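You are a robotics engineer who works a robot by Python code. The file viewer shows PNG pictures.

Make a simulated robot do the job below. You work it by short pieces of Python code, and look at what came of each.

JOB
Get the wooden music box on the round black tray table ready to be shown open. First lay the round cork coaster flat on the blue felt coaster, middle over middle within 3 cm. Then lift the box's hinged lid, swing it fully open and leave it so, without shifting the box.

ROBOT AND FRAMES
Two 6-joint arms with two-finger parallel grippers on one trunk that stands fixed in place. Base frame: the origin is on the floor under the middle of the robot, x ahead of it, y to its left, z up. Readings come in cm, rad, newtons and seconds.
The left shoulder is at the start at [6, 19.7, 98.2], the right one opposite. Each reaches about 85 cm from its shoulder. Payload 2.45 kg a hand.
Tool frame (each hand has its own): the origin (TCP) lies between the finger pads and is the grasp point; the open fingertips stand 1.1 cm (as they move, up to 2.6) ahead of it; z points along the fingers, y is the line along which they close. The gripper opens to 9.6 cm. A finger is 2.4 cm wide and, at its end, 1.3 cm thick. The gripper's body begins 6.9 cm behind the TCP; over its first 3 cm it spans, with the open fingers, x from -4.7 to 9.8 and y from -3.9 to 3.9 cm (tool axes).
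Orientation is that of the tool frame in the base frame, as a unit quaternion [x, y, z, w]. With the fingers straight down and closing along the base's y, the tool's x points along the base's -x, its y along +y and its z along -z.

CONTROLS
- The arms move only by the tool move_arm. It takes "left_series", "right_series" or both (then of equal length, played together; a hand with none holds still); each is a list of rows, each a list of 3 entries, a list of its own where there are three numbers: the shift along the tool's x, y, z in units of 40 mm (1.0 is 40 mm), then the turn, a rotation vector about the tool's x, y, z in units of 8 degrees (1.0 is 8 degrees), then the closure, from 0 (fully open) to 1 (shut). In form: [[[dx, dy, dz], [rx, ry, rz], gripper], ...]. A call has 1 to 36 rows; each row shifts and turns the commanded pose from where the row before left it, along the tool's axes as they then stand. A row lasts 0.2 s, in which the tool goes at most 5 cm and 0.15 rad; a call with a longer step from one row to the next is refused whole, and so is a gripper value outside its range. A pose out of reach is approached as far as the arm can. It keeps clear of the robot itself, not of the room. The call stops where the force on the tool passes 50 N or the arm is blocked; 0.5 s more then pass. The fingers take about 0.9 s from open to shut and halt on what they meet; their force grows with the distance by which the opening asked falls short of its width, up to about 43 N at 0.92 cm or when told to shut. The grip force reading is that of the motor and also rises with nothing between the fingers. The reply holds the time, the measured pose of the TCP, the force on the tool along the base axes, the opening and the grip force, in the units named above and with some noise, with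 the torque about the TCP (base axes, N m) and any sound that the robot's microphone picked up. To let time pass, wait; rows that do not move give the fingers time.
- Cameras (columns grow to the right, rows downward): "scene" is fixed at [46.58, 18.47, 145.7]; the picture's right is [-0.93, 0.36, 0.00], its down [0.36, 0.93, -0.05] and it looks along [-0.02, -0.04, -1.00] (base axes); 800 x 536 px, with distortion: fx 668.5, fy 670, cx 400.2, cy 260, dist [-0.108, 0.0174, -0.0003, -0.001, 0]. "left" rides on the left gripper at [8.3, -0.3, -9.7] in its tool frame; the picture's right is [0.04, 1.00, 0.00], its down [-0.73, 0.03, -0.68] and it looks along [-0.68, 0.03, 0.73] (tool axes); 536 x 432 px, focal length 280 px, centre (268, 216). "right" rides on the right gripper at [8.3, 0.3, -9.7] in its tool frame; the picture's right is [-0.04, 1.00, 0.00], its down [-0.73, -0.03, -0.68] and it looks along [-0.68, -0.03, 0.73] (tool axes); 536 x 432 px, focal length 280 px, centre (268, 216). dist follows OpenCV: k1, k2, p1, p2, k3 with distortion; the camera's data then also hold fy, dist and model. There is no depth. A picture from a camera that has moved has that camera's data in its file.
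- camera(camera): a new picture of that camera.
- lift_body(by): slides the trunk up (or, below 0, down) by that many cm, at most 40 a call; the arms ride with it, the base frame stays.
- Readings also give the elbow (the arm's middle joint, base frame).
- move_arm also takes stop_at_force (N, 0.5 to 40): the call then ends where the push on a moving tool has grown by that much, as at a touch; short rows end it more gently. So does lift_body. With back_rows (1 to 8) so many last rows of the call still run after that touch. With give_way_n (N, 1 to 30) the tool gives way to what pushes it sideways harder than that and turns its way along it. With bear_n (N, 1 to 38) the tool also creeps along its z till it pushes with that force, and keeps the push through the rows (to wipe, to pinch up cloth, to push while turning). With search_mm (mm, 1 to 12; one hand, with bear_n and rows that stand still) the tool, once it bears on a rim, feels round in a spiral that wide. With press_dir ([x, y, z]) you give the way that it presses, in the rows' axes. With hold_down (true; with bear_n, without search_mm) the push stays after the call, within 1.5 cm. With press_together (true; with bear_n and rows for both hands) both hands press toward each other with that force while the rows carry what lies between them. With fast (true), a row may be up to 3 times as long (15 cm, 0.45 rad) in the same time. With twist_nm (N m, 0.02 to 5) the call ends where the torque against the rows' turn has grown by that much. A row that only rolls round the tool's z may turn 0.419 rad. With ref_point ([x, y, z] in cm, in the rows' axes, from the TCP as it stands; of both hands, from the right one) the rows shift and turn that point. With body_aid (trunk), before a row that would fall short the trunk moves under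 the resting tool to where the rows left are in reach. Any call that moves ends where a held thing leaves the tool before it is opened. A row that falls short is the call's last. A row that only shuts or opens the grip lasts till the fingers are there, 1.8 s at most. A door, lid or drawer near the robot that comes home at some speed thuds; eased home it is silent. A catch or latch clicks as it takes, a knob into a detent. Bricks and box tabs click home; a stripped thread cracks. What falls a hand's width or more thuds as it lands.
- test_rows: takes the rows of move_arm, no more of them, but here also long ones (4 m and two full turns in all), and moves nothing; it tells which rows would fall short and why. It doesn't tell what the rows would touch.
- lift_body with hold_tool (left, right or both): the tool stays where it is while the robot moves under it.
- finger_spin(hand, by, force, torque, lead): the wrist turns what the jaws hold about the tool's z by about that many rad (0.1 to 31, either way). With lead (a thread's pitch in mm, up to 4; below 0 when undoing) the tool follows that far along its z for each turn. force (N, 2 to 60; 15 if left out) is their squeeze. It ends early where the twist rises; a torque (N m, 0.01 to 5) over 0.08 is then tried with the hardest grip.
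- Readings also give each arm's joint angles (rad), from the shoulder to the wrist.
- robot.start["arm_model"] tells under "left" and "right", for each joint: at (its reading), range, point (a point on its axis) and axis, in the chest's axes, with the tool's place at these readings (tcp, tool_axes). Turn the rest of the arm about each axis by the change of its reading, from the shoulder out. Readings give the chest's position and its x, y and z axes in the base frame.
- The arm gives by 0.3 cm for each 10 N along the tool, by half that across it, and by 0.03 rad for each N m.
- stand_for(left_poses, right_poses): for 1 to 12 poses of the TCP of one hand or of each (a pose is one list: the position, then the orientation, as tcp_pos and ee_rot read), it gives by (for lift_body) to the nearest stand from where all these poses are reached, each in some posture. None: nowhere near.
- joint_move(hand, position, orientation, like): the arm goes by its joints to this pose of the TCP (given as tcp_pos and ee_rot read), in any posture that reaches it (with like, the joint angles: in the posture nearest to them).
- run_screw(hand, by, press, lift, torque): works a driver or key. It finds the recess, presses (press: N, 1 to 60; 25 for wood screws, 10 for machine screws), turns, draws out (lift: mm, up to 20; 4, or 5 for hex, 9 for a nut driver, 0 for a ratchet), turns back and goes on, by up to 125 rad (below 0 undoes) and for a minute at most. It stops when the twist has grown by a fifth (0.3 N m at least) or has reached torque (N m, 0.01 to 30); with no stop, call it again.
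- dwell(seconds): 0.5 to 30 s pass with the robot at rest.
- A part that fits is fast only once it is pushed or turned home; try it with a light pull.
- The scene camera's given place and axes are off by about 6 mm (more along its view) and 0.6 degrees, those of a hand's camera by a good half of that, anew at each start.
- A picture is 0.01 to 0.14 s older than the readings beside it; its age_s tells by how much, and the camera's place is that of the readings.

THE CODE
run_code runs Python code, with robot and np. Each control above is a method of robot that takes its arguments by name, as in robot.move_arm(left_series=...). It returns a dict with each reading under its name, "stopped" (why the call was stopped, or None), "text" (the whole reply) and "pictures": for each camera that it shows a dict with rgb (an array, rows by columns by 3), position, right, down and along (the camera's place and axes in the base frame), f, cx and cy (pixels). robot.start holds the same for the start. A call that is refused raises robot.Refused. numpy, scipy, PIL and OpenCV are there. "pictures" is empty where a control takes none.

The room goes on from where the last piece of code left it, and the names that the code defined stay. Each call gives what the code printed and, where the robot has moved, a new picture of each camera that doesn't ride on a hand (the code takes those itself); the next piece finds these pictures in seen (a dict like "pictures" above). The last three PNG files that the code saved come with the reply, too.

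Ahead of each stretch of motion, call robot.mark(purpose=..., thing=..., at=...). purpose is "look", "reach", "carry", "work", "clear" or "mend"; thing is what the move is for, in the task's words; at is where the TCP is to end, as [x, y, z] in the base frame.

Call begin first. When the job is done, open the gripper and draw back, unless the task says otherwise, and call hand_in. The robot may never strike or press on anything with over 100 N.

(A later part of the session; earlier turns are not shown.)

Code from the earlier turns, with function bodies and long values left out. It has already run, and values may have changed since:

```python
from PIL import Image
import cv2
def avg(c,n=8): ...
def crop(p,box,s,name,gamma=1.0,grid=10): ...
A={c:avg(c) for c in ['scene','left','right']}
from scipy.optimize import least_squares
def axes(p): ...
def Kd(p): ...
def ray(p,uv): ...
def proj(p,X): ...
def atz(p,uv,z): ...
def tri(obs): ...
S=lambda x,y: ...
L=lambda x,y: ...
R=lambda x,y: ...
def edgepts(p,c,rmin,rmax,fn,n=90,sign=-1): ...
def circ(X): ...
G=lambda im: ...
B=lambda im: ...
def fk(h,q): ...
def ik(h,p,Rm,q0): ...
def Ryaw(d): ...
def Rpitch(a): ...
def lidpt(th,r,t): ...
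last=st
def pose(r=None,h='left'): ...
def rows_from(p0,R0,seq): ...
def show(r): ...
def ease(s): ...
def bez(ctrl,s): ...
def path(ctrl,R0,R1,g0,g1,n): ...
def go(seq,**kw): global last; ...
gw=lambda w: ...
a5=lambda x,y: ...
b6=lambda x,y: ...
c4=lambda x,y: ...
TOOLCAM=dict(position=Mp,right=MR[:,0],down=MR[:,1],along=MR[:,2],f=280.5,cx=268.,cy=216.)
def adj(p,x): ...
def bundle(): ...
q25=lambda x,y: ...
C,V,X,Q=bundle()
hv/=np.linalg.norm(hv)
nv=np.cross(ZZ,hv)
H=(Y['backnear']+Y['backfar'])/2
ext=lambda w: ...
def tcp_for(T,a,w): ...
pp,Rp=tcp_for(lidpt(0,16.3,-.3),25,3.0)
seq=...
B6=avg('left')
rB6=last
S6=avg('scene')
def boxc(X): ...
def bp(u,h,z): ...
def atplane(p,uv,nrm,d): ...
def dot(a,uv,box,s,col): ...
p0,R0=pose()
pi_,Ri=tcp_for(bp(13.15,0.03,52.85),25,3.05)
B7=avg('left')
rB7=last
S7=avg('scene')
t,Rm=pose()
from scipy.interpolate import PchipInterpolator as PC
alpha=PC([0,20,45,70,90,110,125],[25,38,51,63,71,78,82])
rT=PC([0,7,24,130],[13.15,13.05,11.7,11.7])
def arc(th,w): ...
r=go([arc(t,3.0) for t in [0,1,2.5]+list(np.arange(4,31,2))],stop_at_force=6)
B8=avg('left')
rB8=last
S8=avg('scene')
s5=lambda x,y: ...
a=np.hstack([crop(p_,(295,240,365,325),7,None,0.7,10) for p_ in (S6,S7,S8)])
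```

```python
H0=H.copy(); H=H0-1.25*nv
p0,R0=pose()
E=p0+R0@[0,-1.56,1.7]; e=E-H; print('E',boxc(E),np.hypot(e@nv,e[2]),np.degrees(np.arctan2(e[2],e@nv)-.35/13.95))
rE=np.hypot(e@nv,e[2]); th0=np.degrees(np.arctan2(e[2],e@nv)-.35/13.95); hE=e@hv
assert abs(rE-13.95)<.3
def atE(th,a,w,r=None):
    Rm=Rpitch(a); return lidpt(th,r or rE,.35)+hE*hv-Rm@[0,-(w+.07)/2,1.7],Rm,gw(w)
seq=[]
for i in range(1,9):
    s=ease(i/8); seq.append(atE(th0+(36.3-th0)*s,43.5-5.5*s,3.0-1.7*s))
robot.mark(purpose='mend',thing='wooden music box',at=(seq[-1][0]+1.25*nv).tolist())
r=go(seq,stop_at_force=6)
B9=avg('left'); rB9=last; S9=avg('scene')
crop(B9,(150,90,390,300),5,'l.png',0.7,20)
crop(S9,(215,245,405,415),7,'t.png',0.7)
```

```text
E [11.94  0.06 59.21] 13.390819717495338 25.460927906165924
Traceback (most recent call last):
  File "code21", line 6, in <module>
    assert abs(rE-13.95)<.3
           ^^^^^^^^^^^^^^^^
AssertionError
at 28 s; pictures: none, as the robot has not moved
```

```python
H=H0.copy()
t7=lambda x,y:np.array([215+x/7-.5,245+y/7-.5])
def uz(views_uvs):
    # a line along the hinge seen in several cameras -> (u,z)
    M=np.zeros((2,2));b=np.zeros(2)
    for p,uv in views_uvs:
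        v=ray(p,uv); d=np.array([v@nv,v[2]]); d/=np.linalg.norm(d); o=np.array([(p['position']-H0)@nv,p['position'][2]])
        Qm=np.eye(2)-np.outer(d,d); M+=Qm; b+=Qm@o
    return np.linalg.solve(M,b).round(2)
V8=adj(B8,C['l']); V7=adj(B7,C['l']); l6=lambda x,y:np.array([205+x/6-.5,135+y/6-.5])
print('closed: lid top front',uz([(V['S'],S(790,273)[1]),(V7,l6(400,200))]),'tab out top',uz([(V['S'],S(882,252)[1]),(V7,l6(258,160))]),'tab in top',uz([(V['S'],S(863,297)[1]),(V7,l6(317,110))]))
print('open: lid top front',uz([(V['S'],t7(715,404)),(V8,l6(1075-720,200))]),'tab out top',uz([(V['S'],t7(820,355)),(V8,l6(947-720,160))]),'tab in top',uz([(V['S'],t7(800,405)),(V8,l6(997-720,100))]))
print('closed: lid top back',uz([(V['S'],S(526,872)[1]),(V7,np.array([150+895/5-.5,90+170/5-.5]))]))
print('open: lid top back',uz([(V['S'],t7(520,928)),(V8,q25(787,200))]))
print('open: body top front',uz([(V['S'],t7(1000,355)),(V8,q25(382,250))]))
for nm,r_ in [('B6',rB6),('B7',rB7),('B8',rB8)]:
    t,Rm=pose(r_); print(nm,'tcp',boxc(t),'E',boxc(t+Rm@[0,-1.55,1.7]),'pitch',np.degrees(np.arcsin(-Rm[2,2])))
for nm,p_ in [('B6',B6),('B7',B7),('B8',B8)]:
    Rm=axes(p_)@axes(TOOLCAM).T; t=p_['position']-Rm@TOOLCAM['position']; print(nm,'from cam tcp',boxc(t),'E',boxc(t+Rm@[0,-1.55,1.7]),np.degrees(np.arcsin(-Rm[2,2])))
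print('cmd',boxc(pp),boxc(pi_),boxc(arc(30,3)[0]))
for nm,r_,uv in [('S6',rB6,s5(591,430)),('S7',rB7,s5(539,532)),('S8',rB8,s5(441,682))]:
    t,Rm=pose(r_); U=t+Rm@[0,2.6,2.5]; print(nm,boxc(U),boxc(atz(V['S'],uv,U[2])))
```

```text
closed: lid top front [12.73 54.61] tab out top [13.82 53.87] tab in top [12.86 53.9 ]
open: lid top front [ 9.26 59.93] tab out top [10.88 60.12] tab in top [ 9.86 59.6 ]
closed: lid top back [-0.1  54.45]
open: lid top back [-2.02 54.7 ]
open: body top front [12.06 55.24]
B6 tcp [18.12  0.09 55.37] E [17.24  0.1  53.24] pitch 25.193736249876046
B7 tcp [14.92  0.18 55.39] E [14.04  0.18 53.27] pitch 25.03064355848599
B8 tcp [10.85  0.06 61.51] E [10.69  0.06 59.22] pitch 43.52540131936987
B6 from cam tcp [18.17 -0.09 55.47] E [17.29 -0.09 53.34] 25.233375480871914
B7 from cam tcp [14.93  0.04 55.23] E [14.05  0.03 53.11] 25.186430865652827
B8 from cam tcp [11.07 -0.22 61.65] E [10.91 -0.23 59.36] 43.50090603923966
cmd [18.    0.   55.65] [14.84  0.03 55.32] [11.06  0.   61.69]
S6 [14.75  0.11 56.66] [14.67  0.15 56.66]
S7 [11.56  0.15 56.69] [11.61 -0.01 56.69]
S8 [ 7.25  0.06 61.67] [ 7.34 -0.22 61.67]
at 28 s; pictures: none, as the robot has not moved
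```

```python
H=H0-1.25*nv
cmd=arc(30,3)[:2]
def go2(seq,**kw):
    global last,cmd
    last=robot.move_arm(left_series=rows_from(*cmd,seq),**kw); show(last)
    cmd=seq[-1][:2] if last['stopped'] is None else pose()
    print('cmd',cmd[0].round(2),[l for l in last['text'].split('\n') if 'sound' in l.lower() or 'hear' in l.lower() or 'mean' in l.lower()]); return last
e=cmd[0]+cmd[1]@[0,-1.535,1.7]-H
rE=np.hypot(e@nv,e[2]); th0=np.degrees(np.arctan2(e[2],e@nv)-.35/13.95); print(rE,th0)
def atE(th,a,w,r=13.9):
    Rm=Rpitch(a); return lidpt(th,r,.35)-Rm@[0,-(w+.07)/2,1.7],Rm,gw(w)
seq=[]
for i in range(1,9):
    s=ease(i/8); seq.append(atE(th0+(36.3-th0)*s,float(alpha(30))+(38-float(alpha(30)))*s,3.0-1.4*s,rE+(13.92-rE)*min(1,i/4)))
seq[-1]=atE(35.8,38,1.6,13.92); seq[-2]=atE(35.5,38.2,1.66,13.92)
robot.mark(purpose='mend',thing='wooden music box',at=(seq[-1][0]+1.25*nv).tolist())
r=go2(seq,stop_at_force=6)
B9=avg('left'); rB9=last; S9=avg('scene')
crop(B9,(150,90,390,300),5,'l.png',0.7,20)
crop(S9,(215,245,405,415),7,'t.png',0.7)
```

```text
12.555768920783333 28.45225907959123
stopped None
time_s 30.4
left_tcp_pos [55.78, 14.41, 63.16]
left_ee_rot [0.345, 0.831, 0.403, 0.166]
left_ft_force [1.4, 0.3, 0.4]
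left_moment [0.0, -0.04, -0.01]
left_width 1.46
left_gripper_force 0.1
left_joint angles [-0.19, 1.426, 0.0, 1.627, -1.981, 1.107, 1.211]
chest position [-1.81, -1.9, 98.6]
cmd [56.45 15.19 63.28] []
at 30 s; pictures: scene, l.png, t.png
```

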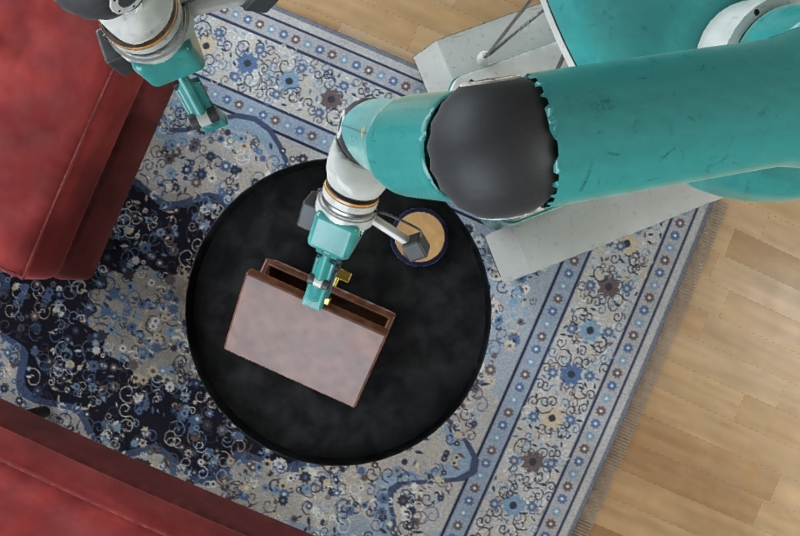

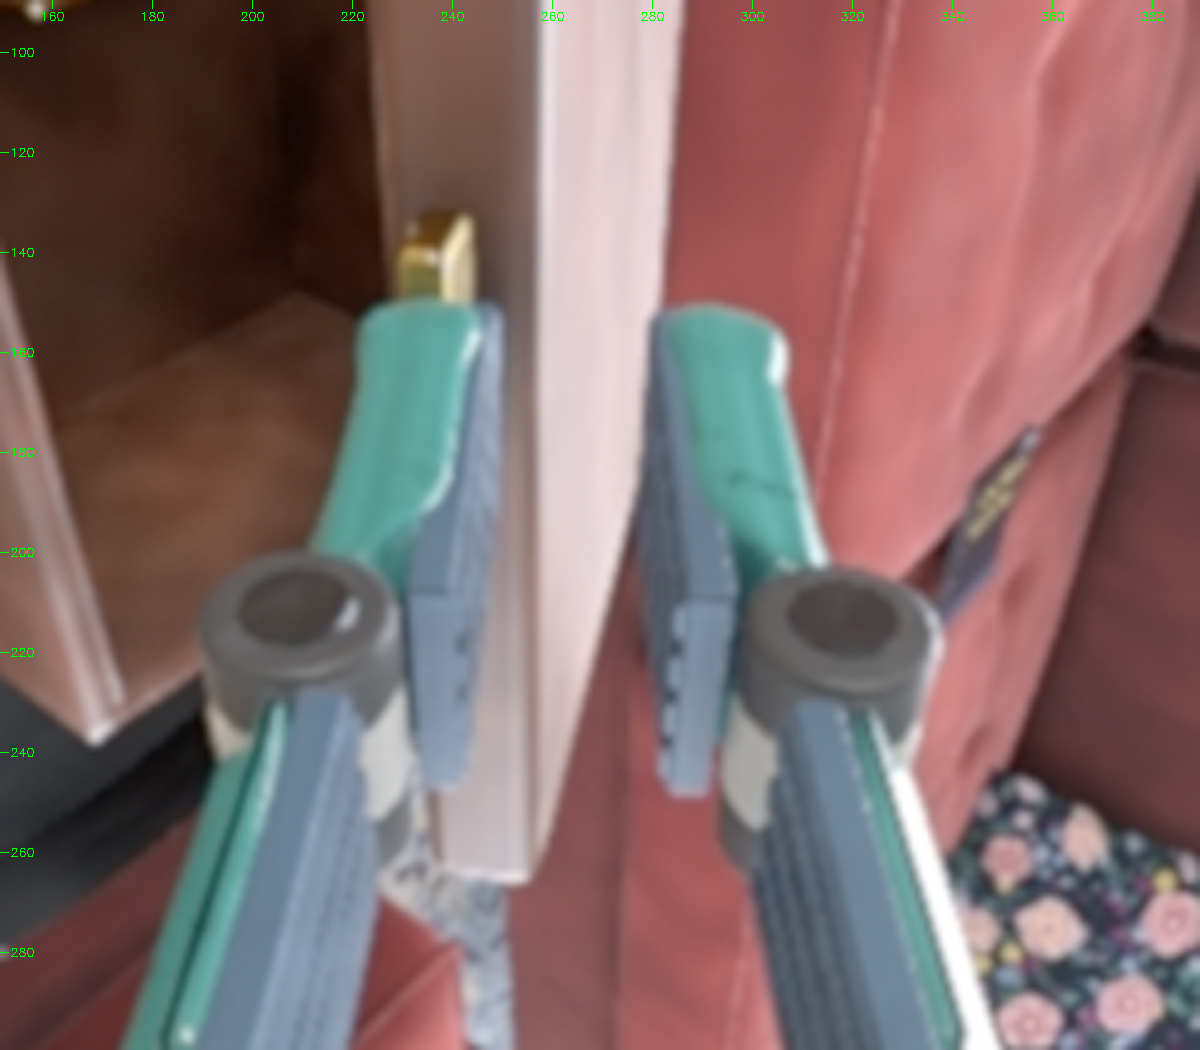

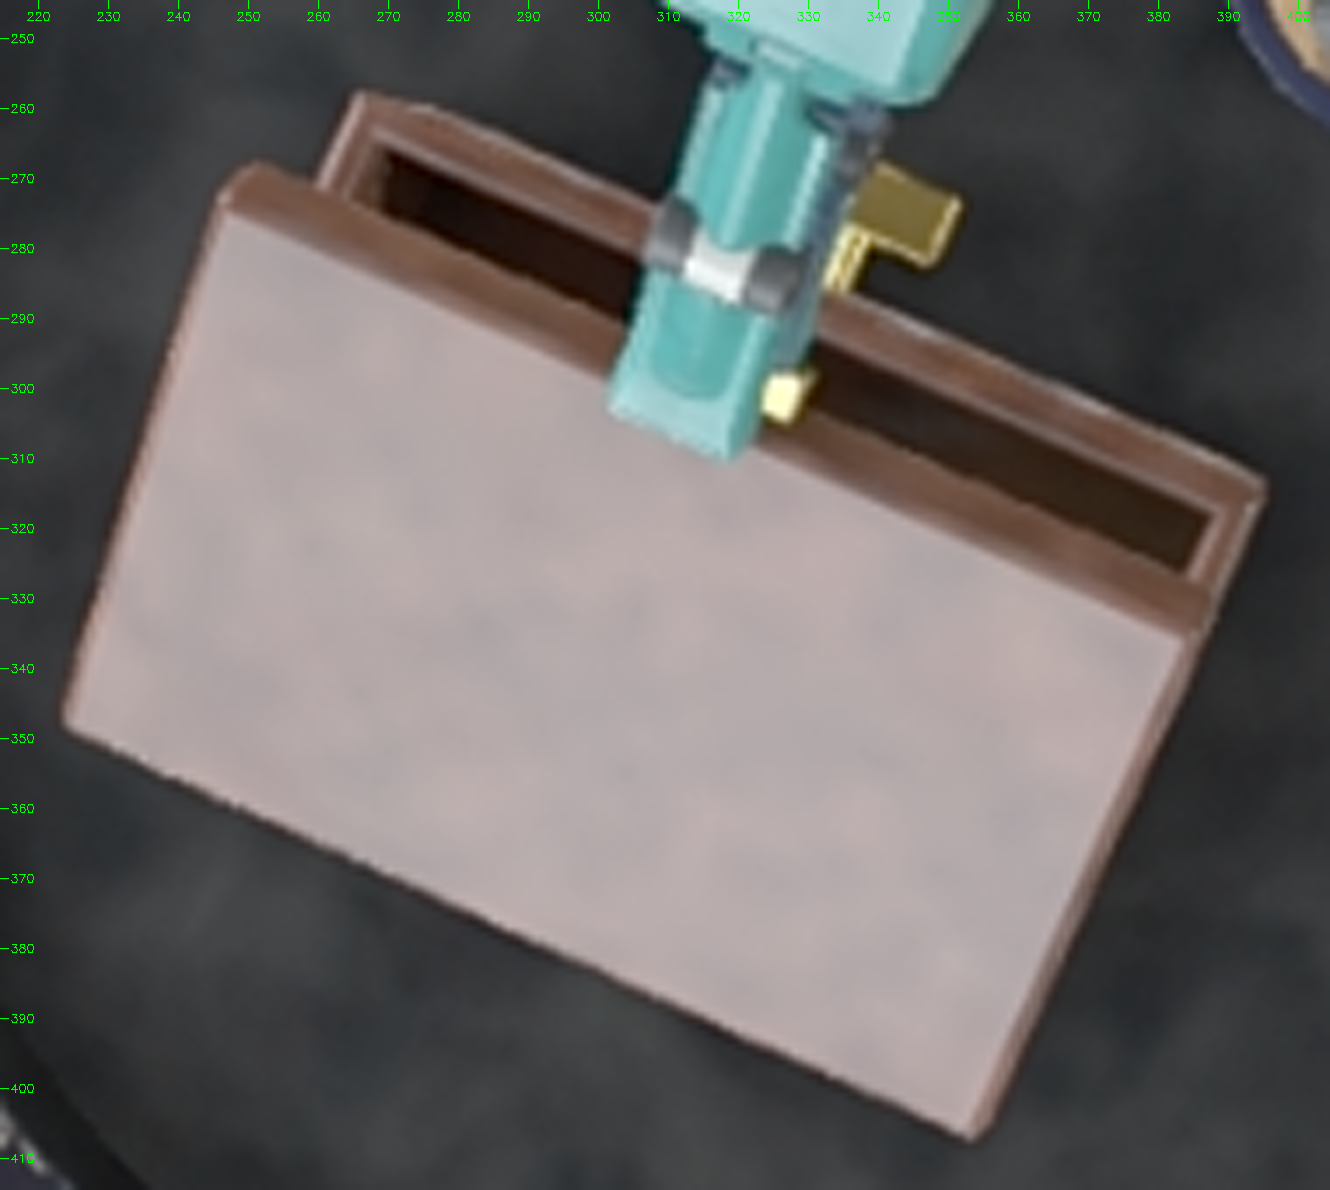

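```python
def campose(p_):
    Rm=axes(p_)@axes(TOOLCAM).T; return p_['position']-Rm@TOOLCAM['position'],Rm
def boxc(X): X=np.array(X); return np.round([(X-H0)@nv,(X-H0)@hv,X[2]],2)
cmd=(cmd[0]+1.25*nv,cmd[1])
print(boxc(cmd[0]),boxc(pose()[0]),boxc(campose(B9)[0]))
l5=lambda x,y:np.array([150+x/5-.5,90+y/5-.5])
V9=adj(B9,C['l'])
def lidfit(ob,du=None):
    def f(x):
        th=np.radians(x[0]); u0=x[1] if du is None else du; out=[]
        for p,uv,r,t in ob:
            v=ray(p,uv); d=np.array([v@nv,v[2]]); d/=np.linalg.norm(d); o=np.array([(p['position']-H0)@nv,p['position'][2]])
            q=np.array([u0+r*np.cos(th)-t*np.sin(th),H0[2]+r*np.sin(th)+t*np.cos(th)])-o; out.append(d[0]*q[1]-d[1]*q[0])
        return out
    s=least_squares(f,[TH0,-1.]); return s.x.round(2),s.fun.round(2)
TH0=30
sc=[(V['S'],t7(702,426),12.75,1.5),(V['S'],t7(520,930),0,1.5)]
hc=[(V9,l5(540,200),12.75,1.5),(V9,l5(377,200),12.8,.05),(V9,l5(668,200),0,1.55),(V9,l5(445,280),13.87,.82),(V9,l5(396,280),13.87,.33)]
print(lidfit(sc,-1.25),lidfit(sc),lidfit(hc,-1.25),lidfit(hc),lidfit(sc+hc),sep='\n')
p=robot.camera(camera='left')['pictures']['left']
print(np.abs(p['rgb'][60:130,215:295].mean(0)-B9['rgb'][60:130,215:295].mean(0)).max())
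```

```text
[11.91  0.   63.28] [11.68 -0.08 63.16] [11.78 -0.17 63.04]
(array([31.28, -1.  ]), array([-0.01,  0.07]))
(array([30.62, -1.34]), array([-0.,  0.]))
(array([28.32, -1.  ]), array([ 0.07, -0.15,  0.08,  0.04,  0.04]))
(array([28.05, -1.34]), array([ 0.07, -0.16,  0.03,  0.04,  0.04]))
(array([27.71, -1.5 ]), array([ 0.26, -0.1 ,  0.04, -0.21, -0.06,  0.01, -0.  ]))
13.90892857142856
at 30 s; pictures: none, as the robot has not moved
```

```python
cmd=((cmd[0]+pose()[0]+campose(B9)[0])/3,cmd[1])
H=H0-1.27*nv
def lidc(X,th):
    e=X-H; th=np.radians(th); return np.array([e@nv*np.cos(th)+e[2]*np.sin(th),-(e@nv)*np.sin(th)+e[2]*np.cos(th)])
print(lidc(cmd[0],28.3))
wp=[(16.45,2.5,37.3,1.9),(16.7,2.15,35.5,2.4),(16.8,1.65,33,2.9),(16.7,1.2,31,3.2),(16.4,.95,30,3.2),(16.0,.87,30,3.2),(15.5,.87,30,3.2),(15,.87,30,3.2),(14.5,.87,30,3.2),(14.05,.87,30,3.2),(13.75,.87,30,3.2),(13.6,.87,30,3.2)]
seq=[(lidpt(28.3,r_,t_),Rpitch(a),gw(w)) for r_,t_,a,w in wp]
for p,Rm,g in seq: print(lidc(p+Rm@[0,-4.8*(1-g),2.45],28.3).round(2),lidc(p+Rm@[0,4.8*(1-g),2.45],28.3).round(2))
assert np.linalg.norm(seq[0][0]-cmd[0])<.45
robot.mark(purpose='mend',thing="music box's hinged lid",at=seq[-1][0].tolist())
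r=go2(seq,stop_at_force=2)
B10=avg('left'); S10=avg('scene')
crop(B10,(150,90,390,300),5,'l.png',0.7,20)
crop(S10,(215,245,405,415),7,'t.png',0.7)
print(boxc(cmd[0]),boxc(pose()[0]),boxc(campose(B10)[0]))
```

```text
[16.24675664  2.62239484]
[14.18  1.18] [13.88  3.06]
[14.42  0.65] [14.12  3.03]
[14.48  0.  ] [14.24  2.89]
[14.33 -0.51] [14.18  2.68]
[14.   -0.72] [13.9   2.48]
[13.6 -0.8] [13.5  2.4]
[13.1 -0.8] [13.   2.4]
[12.6 -0.8] [12.5  2.4]
[12.1 -0.8] [12.   2.4]
[11.65 -0.8 ] [11.55  2.4 ]
[11.35 -0.8 ] [11.25  2.4 ]
[11.2 -0.8] [11.1  2.4]
stopped None
time_s 33.2
left_tcp_pos [56.78, 15.53, 60.33]
left_ee_rot [0.331, 0.801, 0.46, 0.192]
left_ft_force [-0.2, -0.4, 0.2]
left_moment [0.0, 0.03, -0.03]
left_width 3.19
left_gripper_force 0.1
left_joint angles [-0.148, 1.574, 0.0, 1.499, -2.084, 1.241, 1.257]
chest position [-1.8, -1.9, 98.6]
cmd [56.71 15.45 60.36] []
[10.29  0.   60.36] [10.19  0.01 60.33] [10.33 -0.26 60.36]
at 33 s; pictures: scene, l.png, t.png
```

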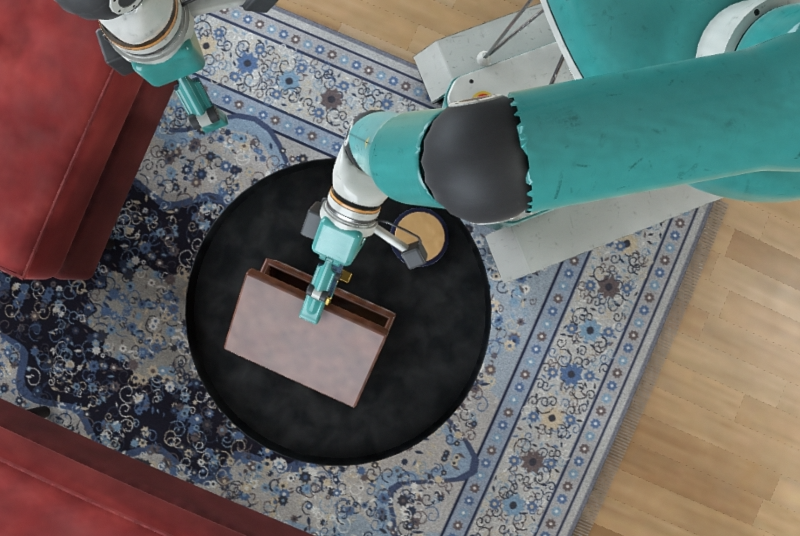

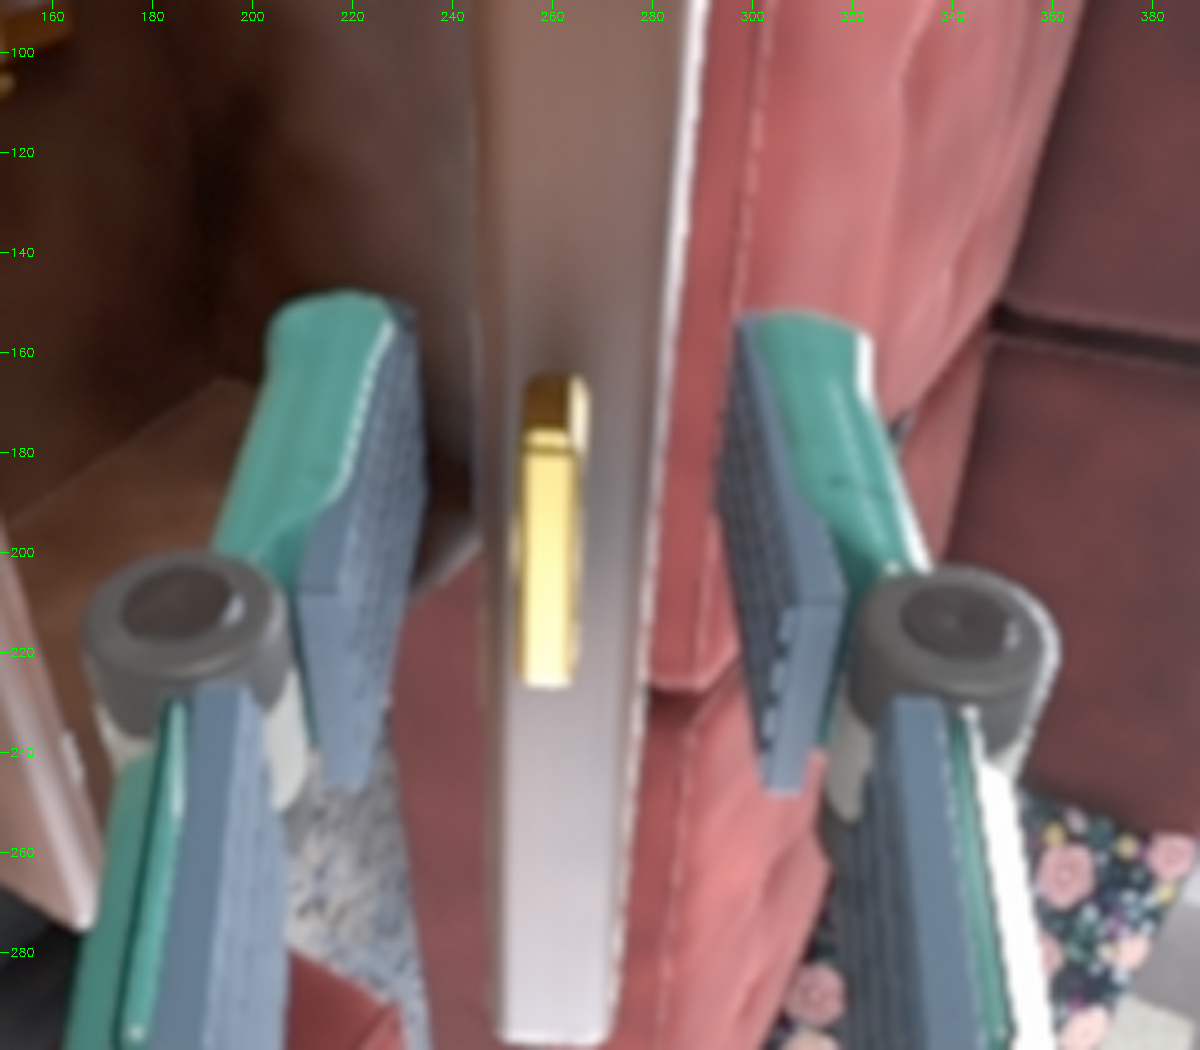

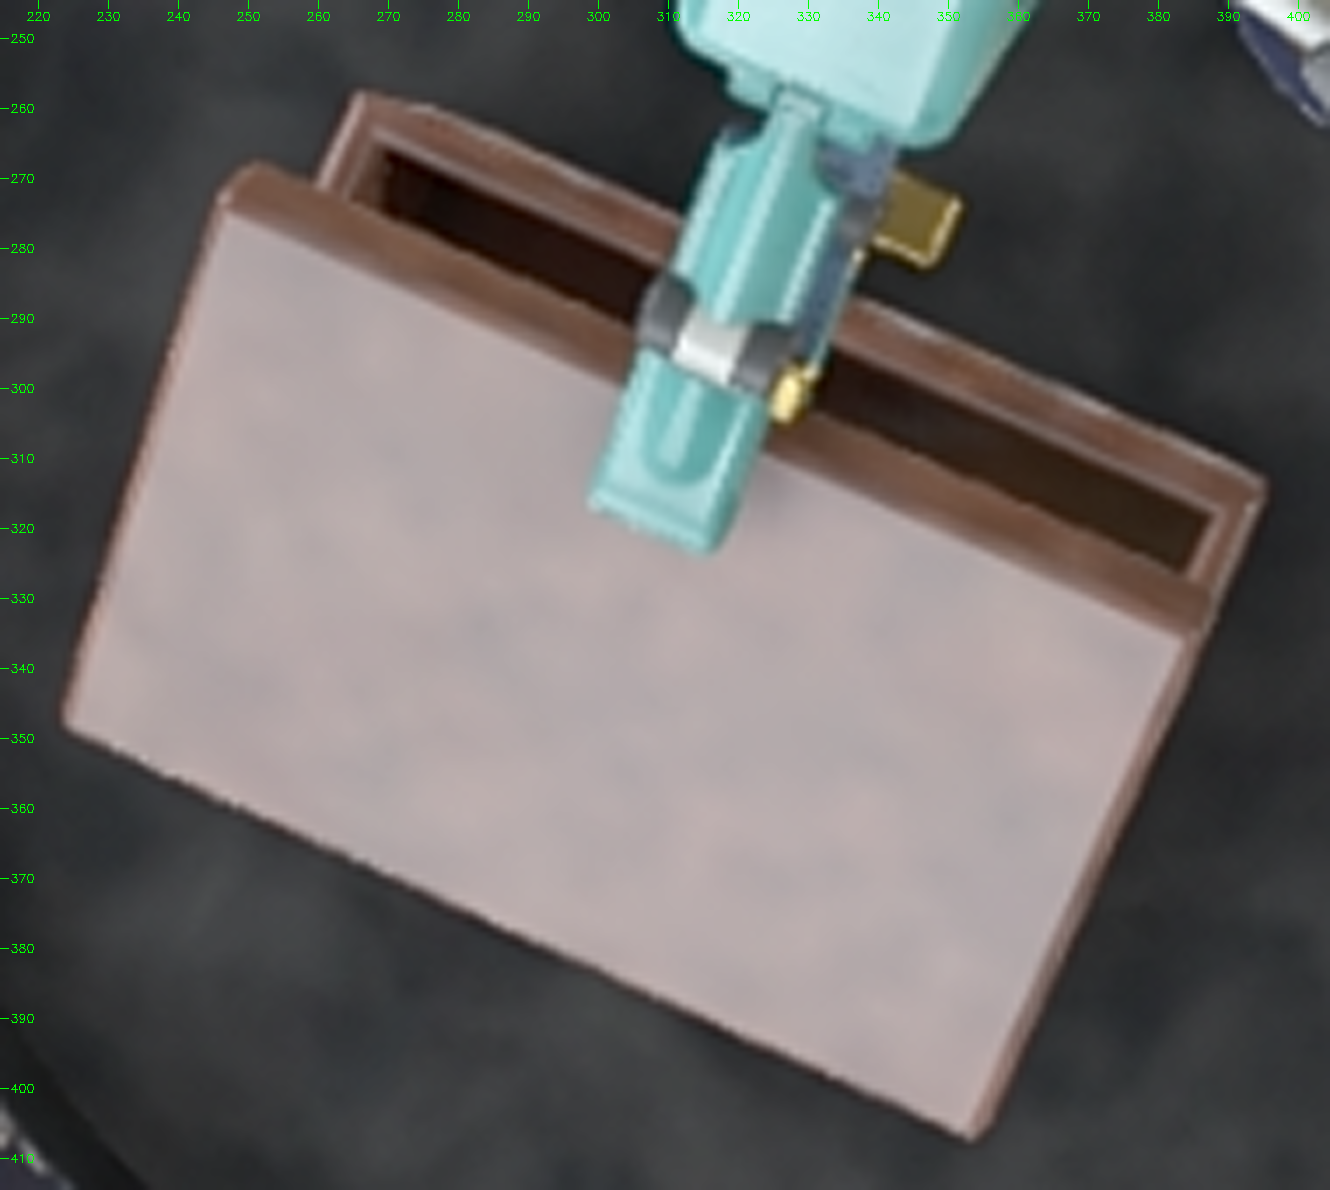

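```python
pg=lidpt(30,13.6,.8); Rg=Rpitch(30)
assert np.linalg.norm(pg-cmd[0])<.5
robot.mark(purpose='mend',thing='wooden music box',at=(pg+1.3*nv).tolist())
r=go2([((cmd[0]+pg)/2,Rg,gw(2.6)),(pg,Rg,gw(2.0)),(pg,Rg,gw(1.5)),(pg,Rg,gw(.85))])
assert r['stopped'] is None and 1.2<r['left_width']<1.9
r=go2(path([pg,pg+1.3*nv],Rg,Rg,gw(.85),gw(.85),7),stop_at_force=10)
B11=avg('left'); S11=avg('scene')
def boxshift(Sx,regs=((338,252,362,280),(384,297,404,312),(260,243,280,256))):
    out=[]
    a0=A['scene']['rgb'].astype(np.float32); a1=Sx['rgb'].astype(np.float32)
    f=lambda im:cv2.resize(np.clip(im[...,0],30,85),None,fx=4,fy=4,interpolation=cv2.INTER_CUBIC)
    for x0,y0,x1,y1 in regs:
        m=cv2.matchTemplate(f(a1[y0-12:y1+12,x0-12:x1+12]),f(a0[y0:y1,x0:x1]),cv2.TM_CCOEFF_NORMED)
        j,i=np.unravel_index(m.argmax(),m.shape); c=np.array([(x0+x1)/2,(y0+y1)/2])
        d=atz(V['S'],c+[i/4-12,j/4-12],52)-atz(V['S'],c,52); out.append((round(d@nv,2),round(d@hv,2),round(float(m.max()),2)))
    return np.array(out)
print(boxshift(S10),boxshift(S11))
def overlay(Sx,name,box=(205,235,415,425),s=6):
    a=crop(Sx,box,s,None,.7); b=crop(A['scene'],box,s,None,1,0)
    cs,_=cv2.findContours(((b[...,0]>62)).astype(np.uint8),cv2.RETR_EXTERNAL,cv2.CHAIN_APPROX_NONE)
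    cv2.drawContours(a,[max(cs,key=cv2.contourArea)],-1,(0,255,0),1); Image.fromarray(a).save(name)
overlay(S11,'t.png'); crop(B11,(0,0,536,330),2.5,'l.png',0.7,20)
print(boxc(cmd[0]),boxc(pose()[0]),boxc(campose(B11)[0]))
```

```text
stopped None
time_s 34.5
left_tcp_pos [56.95, 15.71, 60.71]
left_ee_rot [0.33, 0.801, 0.462, 0.189]
left_ft_force [-0.2, -1.4, 0.6]
left_moment [-0.04, 0.09, 0.08]
left_width 1.79
left_gripper_force 41.2
left_joint angles [-0.148, 1.567, 0.0, 1.501, -2.079, 1.244, 1.25]
chest position [-1.81, -1.91, 98.6]
cmd [56.84 15.58 60.64] ['left_mean force: [-0.24, -1.0, 0.13]', 'right_mean force: [-0.21, -0.03, -0.03]']
stopped None
time_s 36.2
left_tcp_pos [55.97, 14.68, 60.68]
left_ee_rot [0.33, 0.801, 0.461, 0.191]
left_ft_force [0.2, 1.9, -0.2]
left_moment [-0.02, 0.01, 0.02]
left_width 1.79
left_gripper_force 41.4
left_joint angles [-0.175, 1.571, 0.0, 1.525, -2.063, 1.26, 1.276]
chest position [-1.79, -1.89, 98.6]
cmd [55.92 14.66 60.64] []
[[-1.3   0.97  0.47]
 [-1.13  0.04  0.86]
 [-1.19  0.38  0.99]] [[-0.16  0.15  0.56]
 [-0.01  0.16  0.83]
 [-0.02  0.4   0.99]]
[11.41 -0.   60.64] [11.36 -0.02 60.68] [11.41 -0.1  60.65]
at 36 s; pictures: scene, t.png, l.png
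```

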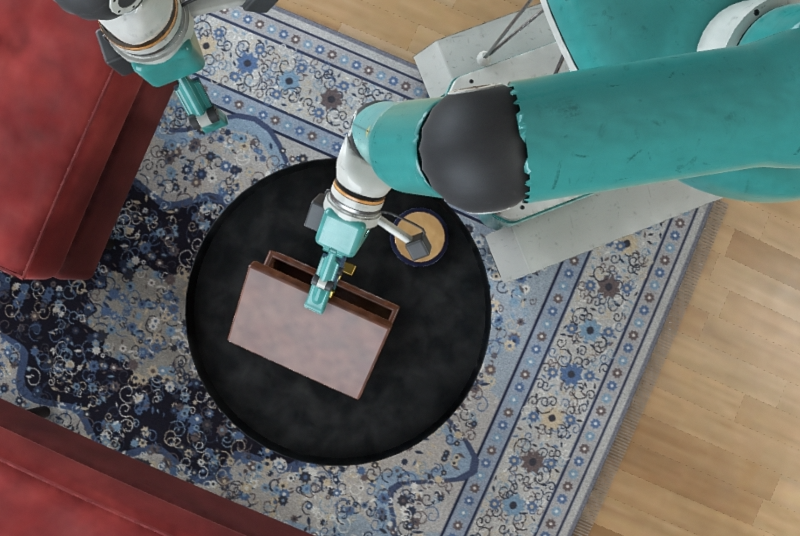

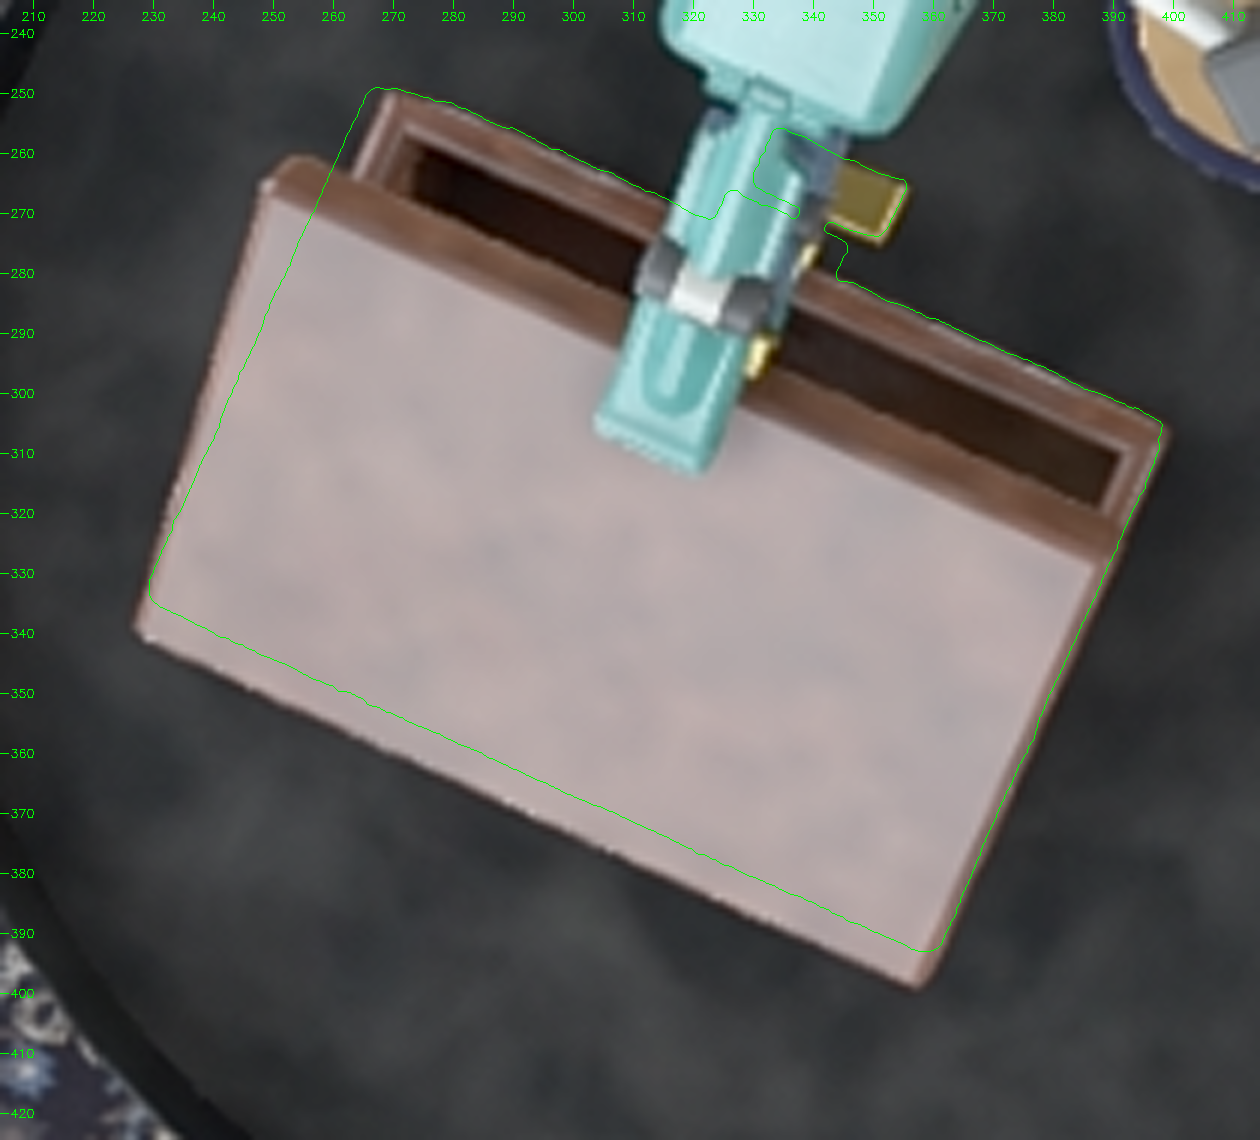

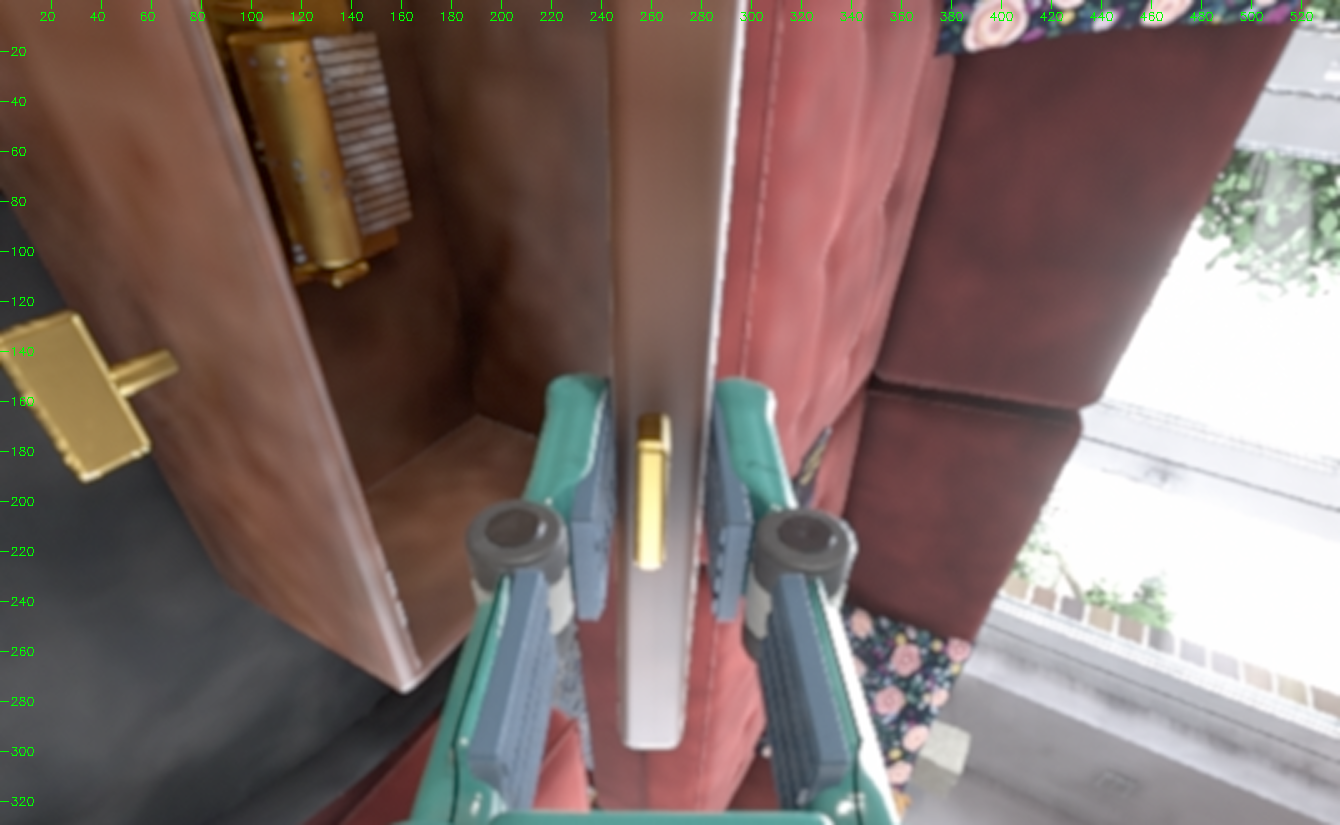

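```python
HG=np.array([H0[0],H0[1],52.98])-.08*nv
P30=cmd[0].copy()
def swing(th,g=gw(.85)):
    Rm=Rpitch(th); return HG+Rm@Rg.T@(P30-HG),Rm,g
for th in [90,95,100,105,110]:
    print(th,robot.test_rows(left_series=rows_from(*cmd,[swing(t) for t in (45,60,75,th)]))['text'])
robot.mark(purpose='work',thing="music box's hinged lid",at=swing(100)[0].tolist())
r=go2([swing(t) for t in [30.7]+list(np.arange(32,85,2))+[85.3,86]],stop_at_force=14)
B12=avg('left'); S12=avg('scene')
print(boxshift(S12))
overlay(S12,'t.png',box=(195,235,415,435)); crop(B12,(0,0,536,330),2.5,'l.png',0.7,20)
print(boxc(cmd[0]),boxc(pose()[0]),boxc(campose(B12)[0]))
```

```text
90 every row is in reach
95 every row is in reach
100 left hand would fall short: row 4 (row 4: the arm is stretched; short by 1.2 cm and 0.087 rad; no clear posture reaches the last pose from here; it does with the tool turned by [0.367, -0.367, 0.0] rad about the base axes; with body_aid the robot looks for a place from which the rows are in reach)
105 left hand would fall short: row 4 (row 4: the arm is stretched; short by 2.4 cm and 0.175 rad; no clear posture reaches the last pose from here; it does with the tool turned by [0.017, -0.506, 0.105] rad about the base axes; with body_aid the robot looks for a place from which the rows are in reach)
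110 left hand would fall short: row 4 (row 4: the arm is stretched; short by 3.6 cm and 0.262 rad; no clear posture reaches the last pose from here; with body_aid the robot looks for a place from which the rows are in reach)
stopped None
time_s 42.5
left_tcp_pos [64.01, 22.51, 66.93]
left_ee_rot [0.384, 0.923, 0.034, 0.014]
left_ft_force [-0.9, -0.7, 6.2]
left_moment [0.16, 0.2, 0.11]
left_width 1.79
left_gripper_force 41.4
left_joint angles [0.12, 1.351, 0.0, 0.82, -0.469, 0.942, -0.639]
chest position [-1.85, -1.9, 98.6]
cmd [63.99 22.74 66.79] []
[[-0.01 -0.11  0.91]
 [ 0.01 -0.31  0.62]
 [ 0.08  0.28  0.99]]
[-0.01 -0.   66.79] [ 0.14 -0.17 66.93] [-0.05 -0.16 66.91]
at 43 s; pictures: scene, t.png, l.png
```

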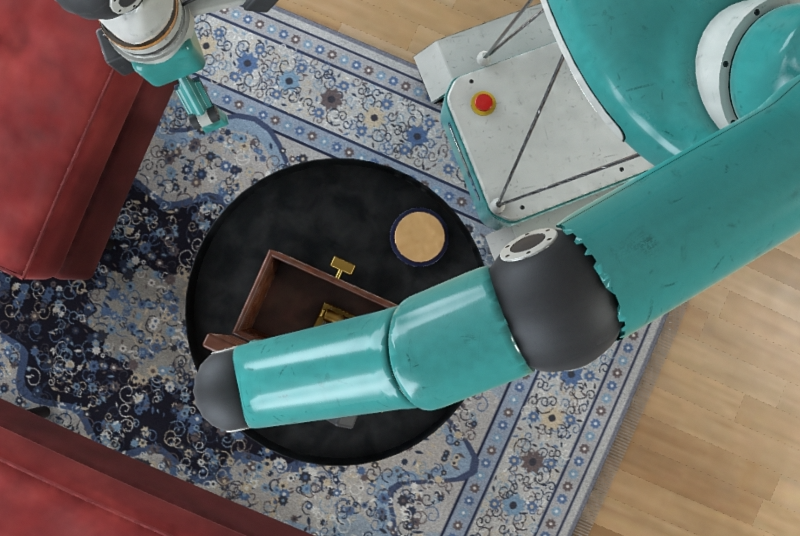

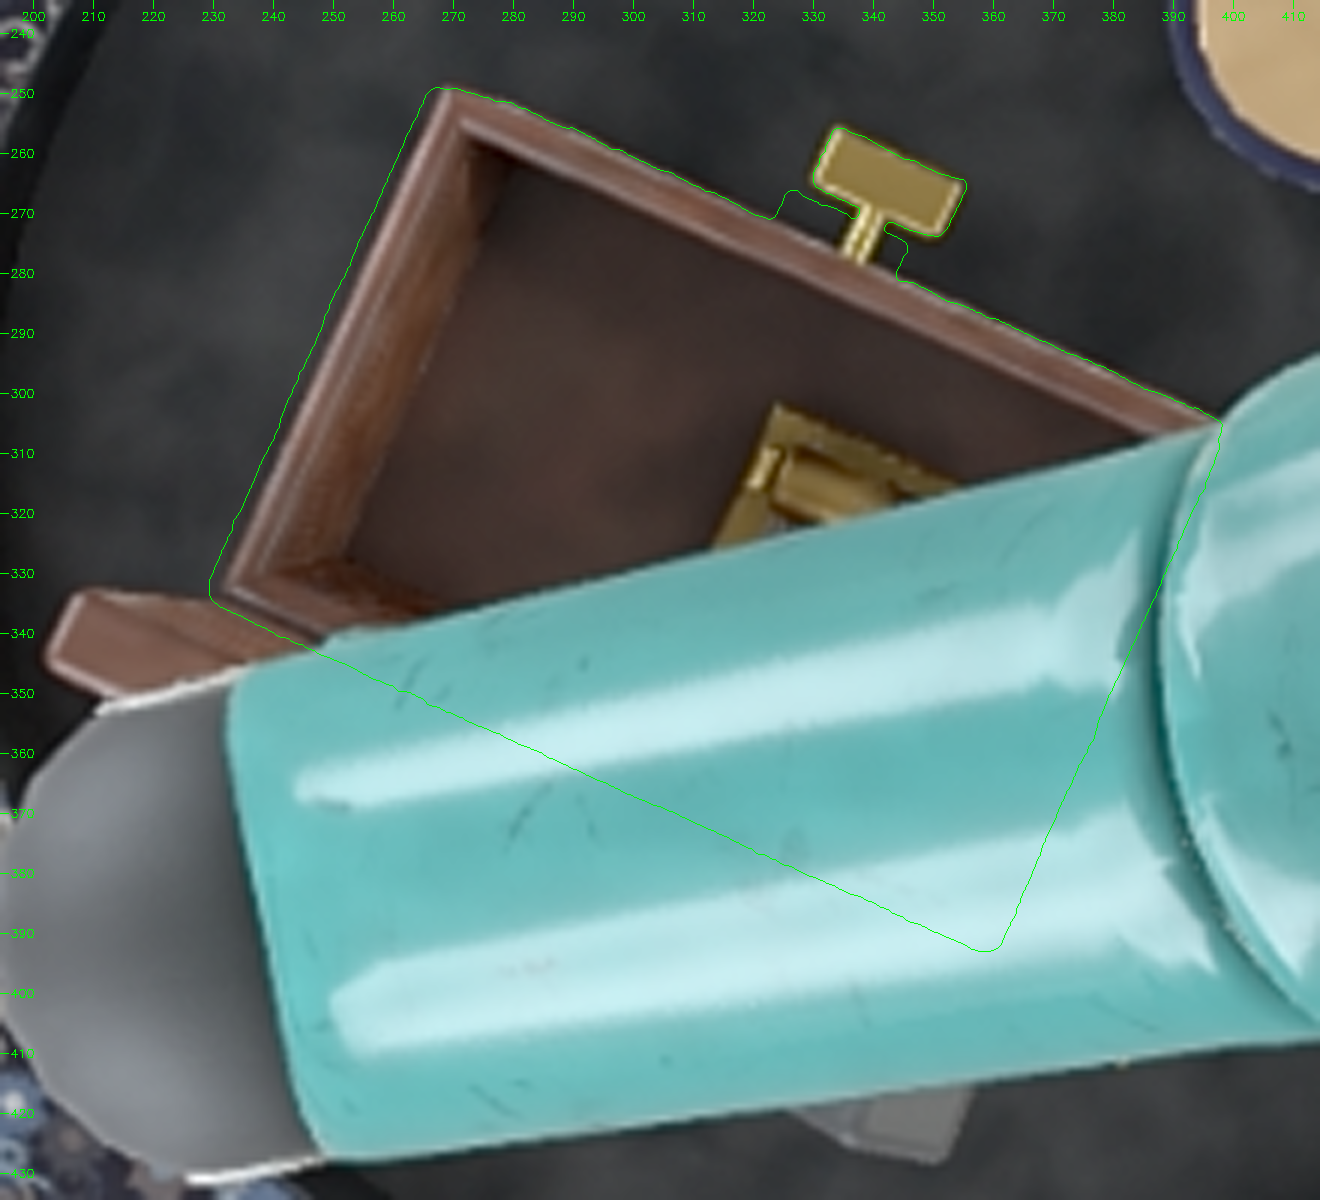

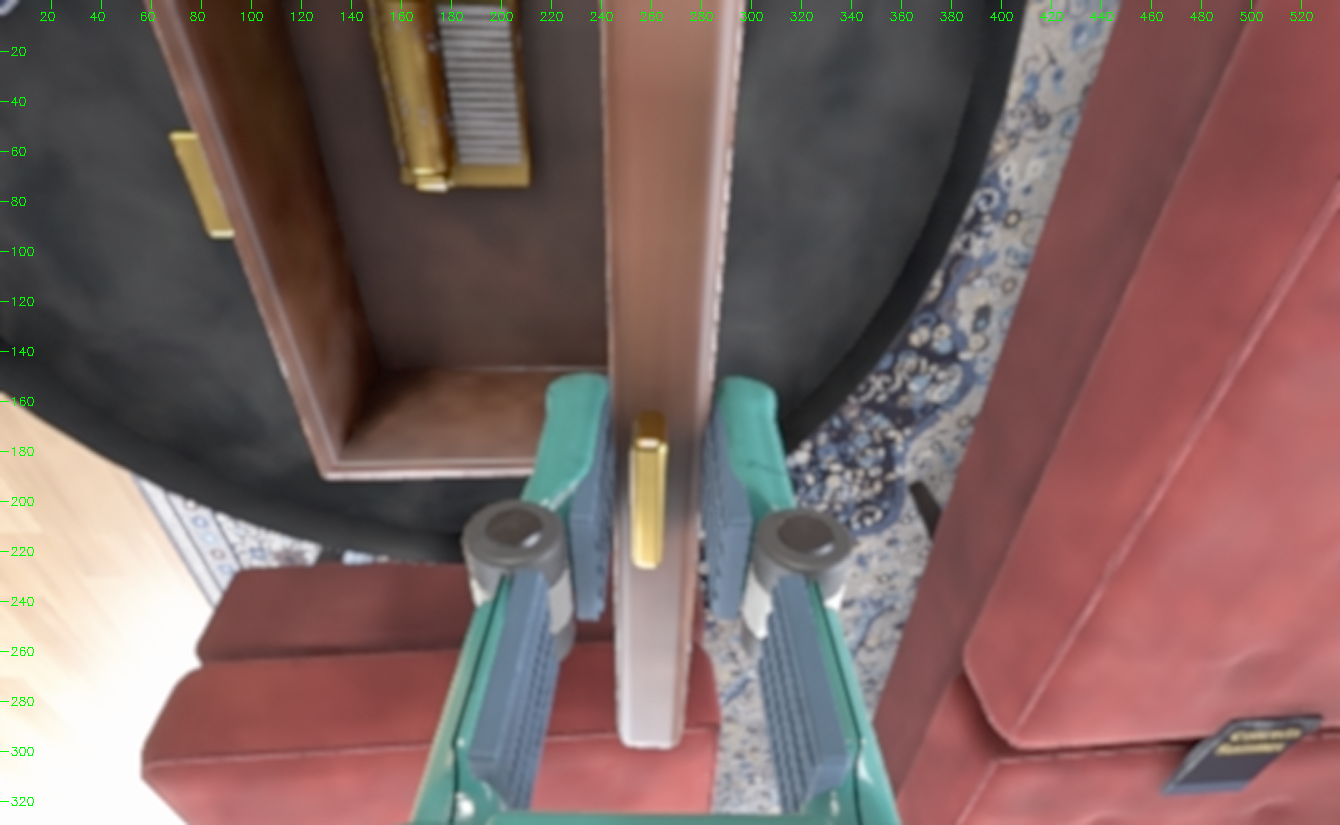

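```python
T86=cmd[0]+cmd[1]@[0,-.895,2.45]; R86=cmd[1].copy()
def push(th,w=2.9):
    T=HG+Rpitch(th)@R86.T@(T86-HG); Rm=Rpitch(float(np.interp(th,[86,100,125],[86,86,78])))
    return T-Rm@[0,-w/2,2.45],Rm,gw(w)
print(robot.test_rows(left_series=rows_from(*cmd,[push(t) for t in range(90,126,5)]))['text'])
def ecc(Sx,ref=None,reg=(256,243,312,280)):
    ref=ref or S12; x0,y0,x1,y1=reg
    a=ref['rgb'][y0:y1,x0:x1,0].astype(np.float32); b=Sx['rgb'][y0-8:y1+8,x0-8:x1+8,0].astype(np.float32)
    cc,W=cv2.findTransformECC(a,b,np.array([[1,0,8],[0,1,8]],np.float32),cv2.MOTION_TRANSLATION,(3,60,1e-5),None,3)
    c=np.array([(x0+x1)/2,(y0+y1)/2]); d=atz(V['S'],c+W[:,2]-8,53)-atz(V['S'],c,53)
    return np.round([d@nv,d@hv,cc],3)
print(ecc(avg('scene',3)))
robot.mark(purpose='work',thing="music box's hinged lid",at=push(105)[0].tolist())
r=go2([(cmd[0],cmd[1],gw(2.9))]+[push(t) for t in [84.5,86,87.5,89,90.5,92,93.2,94]],stop_at_force=4)
B13=avg('left'); S13=avg('scene')
print(ecc(S13),ecc(S13,reg=(326,251,360,277)))
overlay(S13,'t.png',box=(175,235,415,435),s=5); crop(B13,(0,0,536,330),2.5,'l.png',0.7,20)
print(boxc(cmd[0]),boxc(pose()[0]),boxc(campose(B13)[0]))
```

```text
every row is in reach
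[-0.002  0.003  0.999]
stopped None
time_s 46.2
left_tcp_pos [65.69, 24.22, 66.87]
left_ee_rot [0.382, 0.924, 0.032, 0.014]
left_ft_force [-0.1, 0.0, -0.7]
left_moment [-0.05, 0.02, -0.01]
left_width 2.83
left_gripper_force 0.1
left_joint angles [0.145, 1.443, 0.0, 0.593, -0.428, 1.054, -0.731]
chest position [-1.8, -1.9, 98.6]
cmd [65.5  24.25 66.83] []
[-0.003  0.003  0.999] [ 0.002 -0.004  0.997]
[-2.14 -0.   66.83] [-2.26 -0.15 66.87] [-2.2  -0.13 66.8 ]
at 46 s; pictures: scene, t.png, l.png
```

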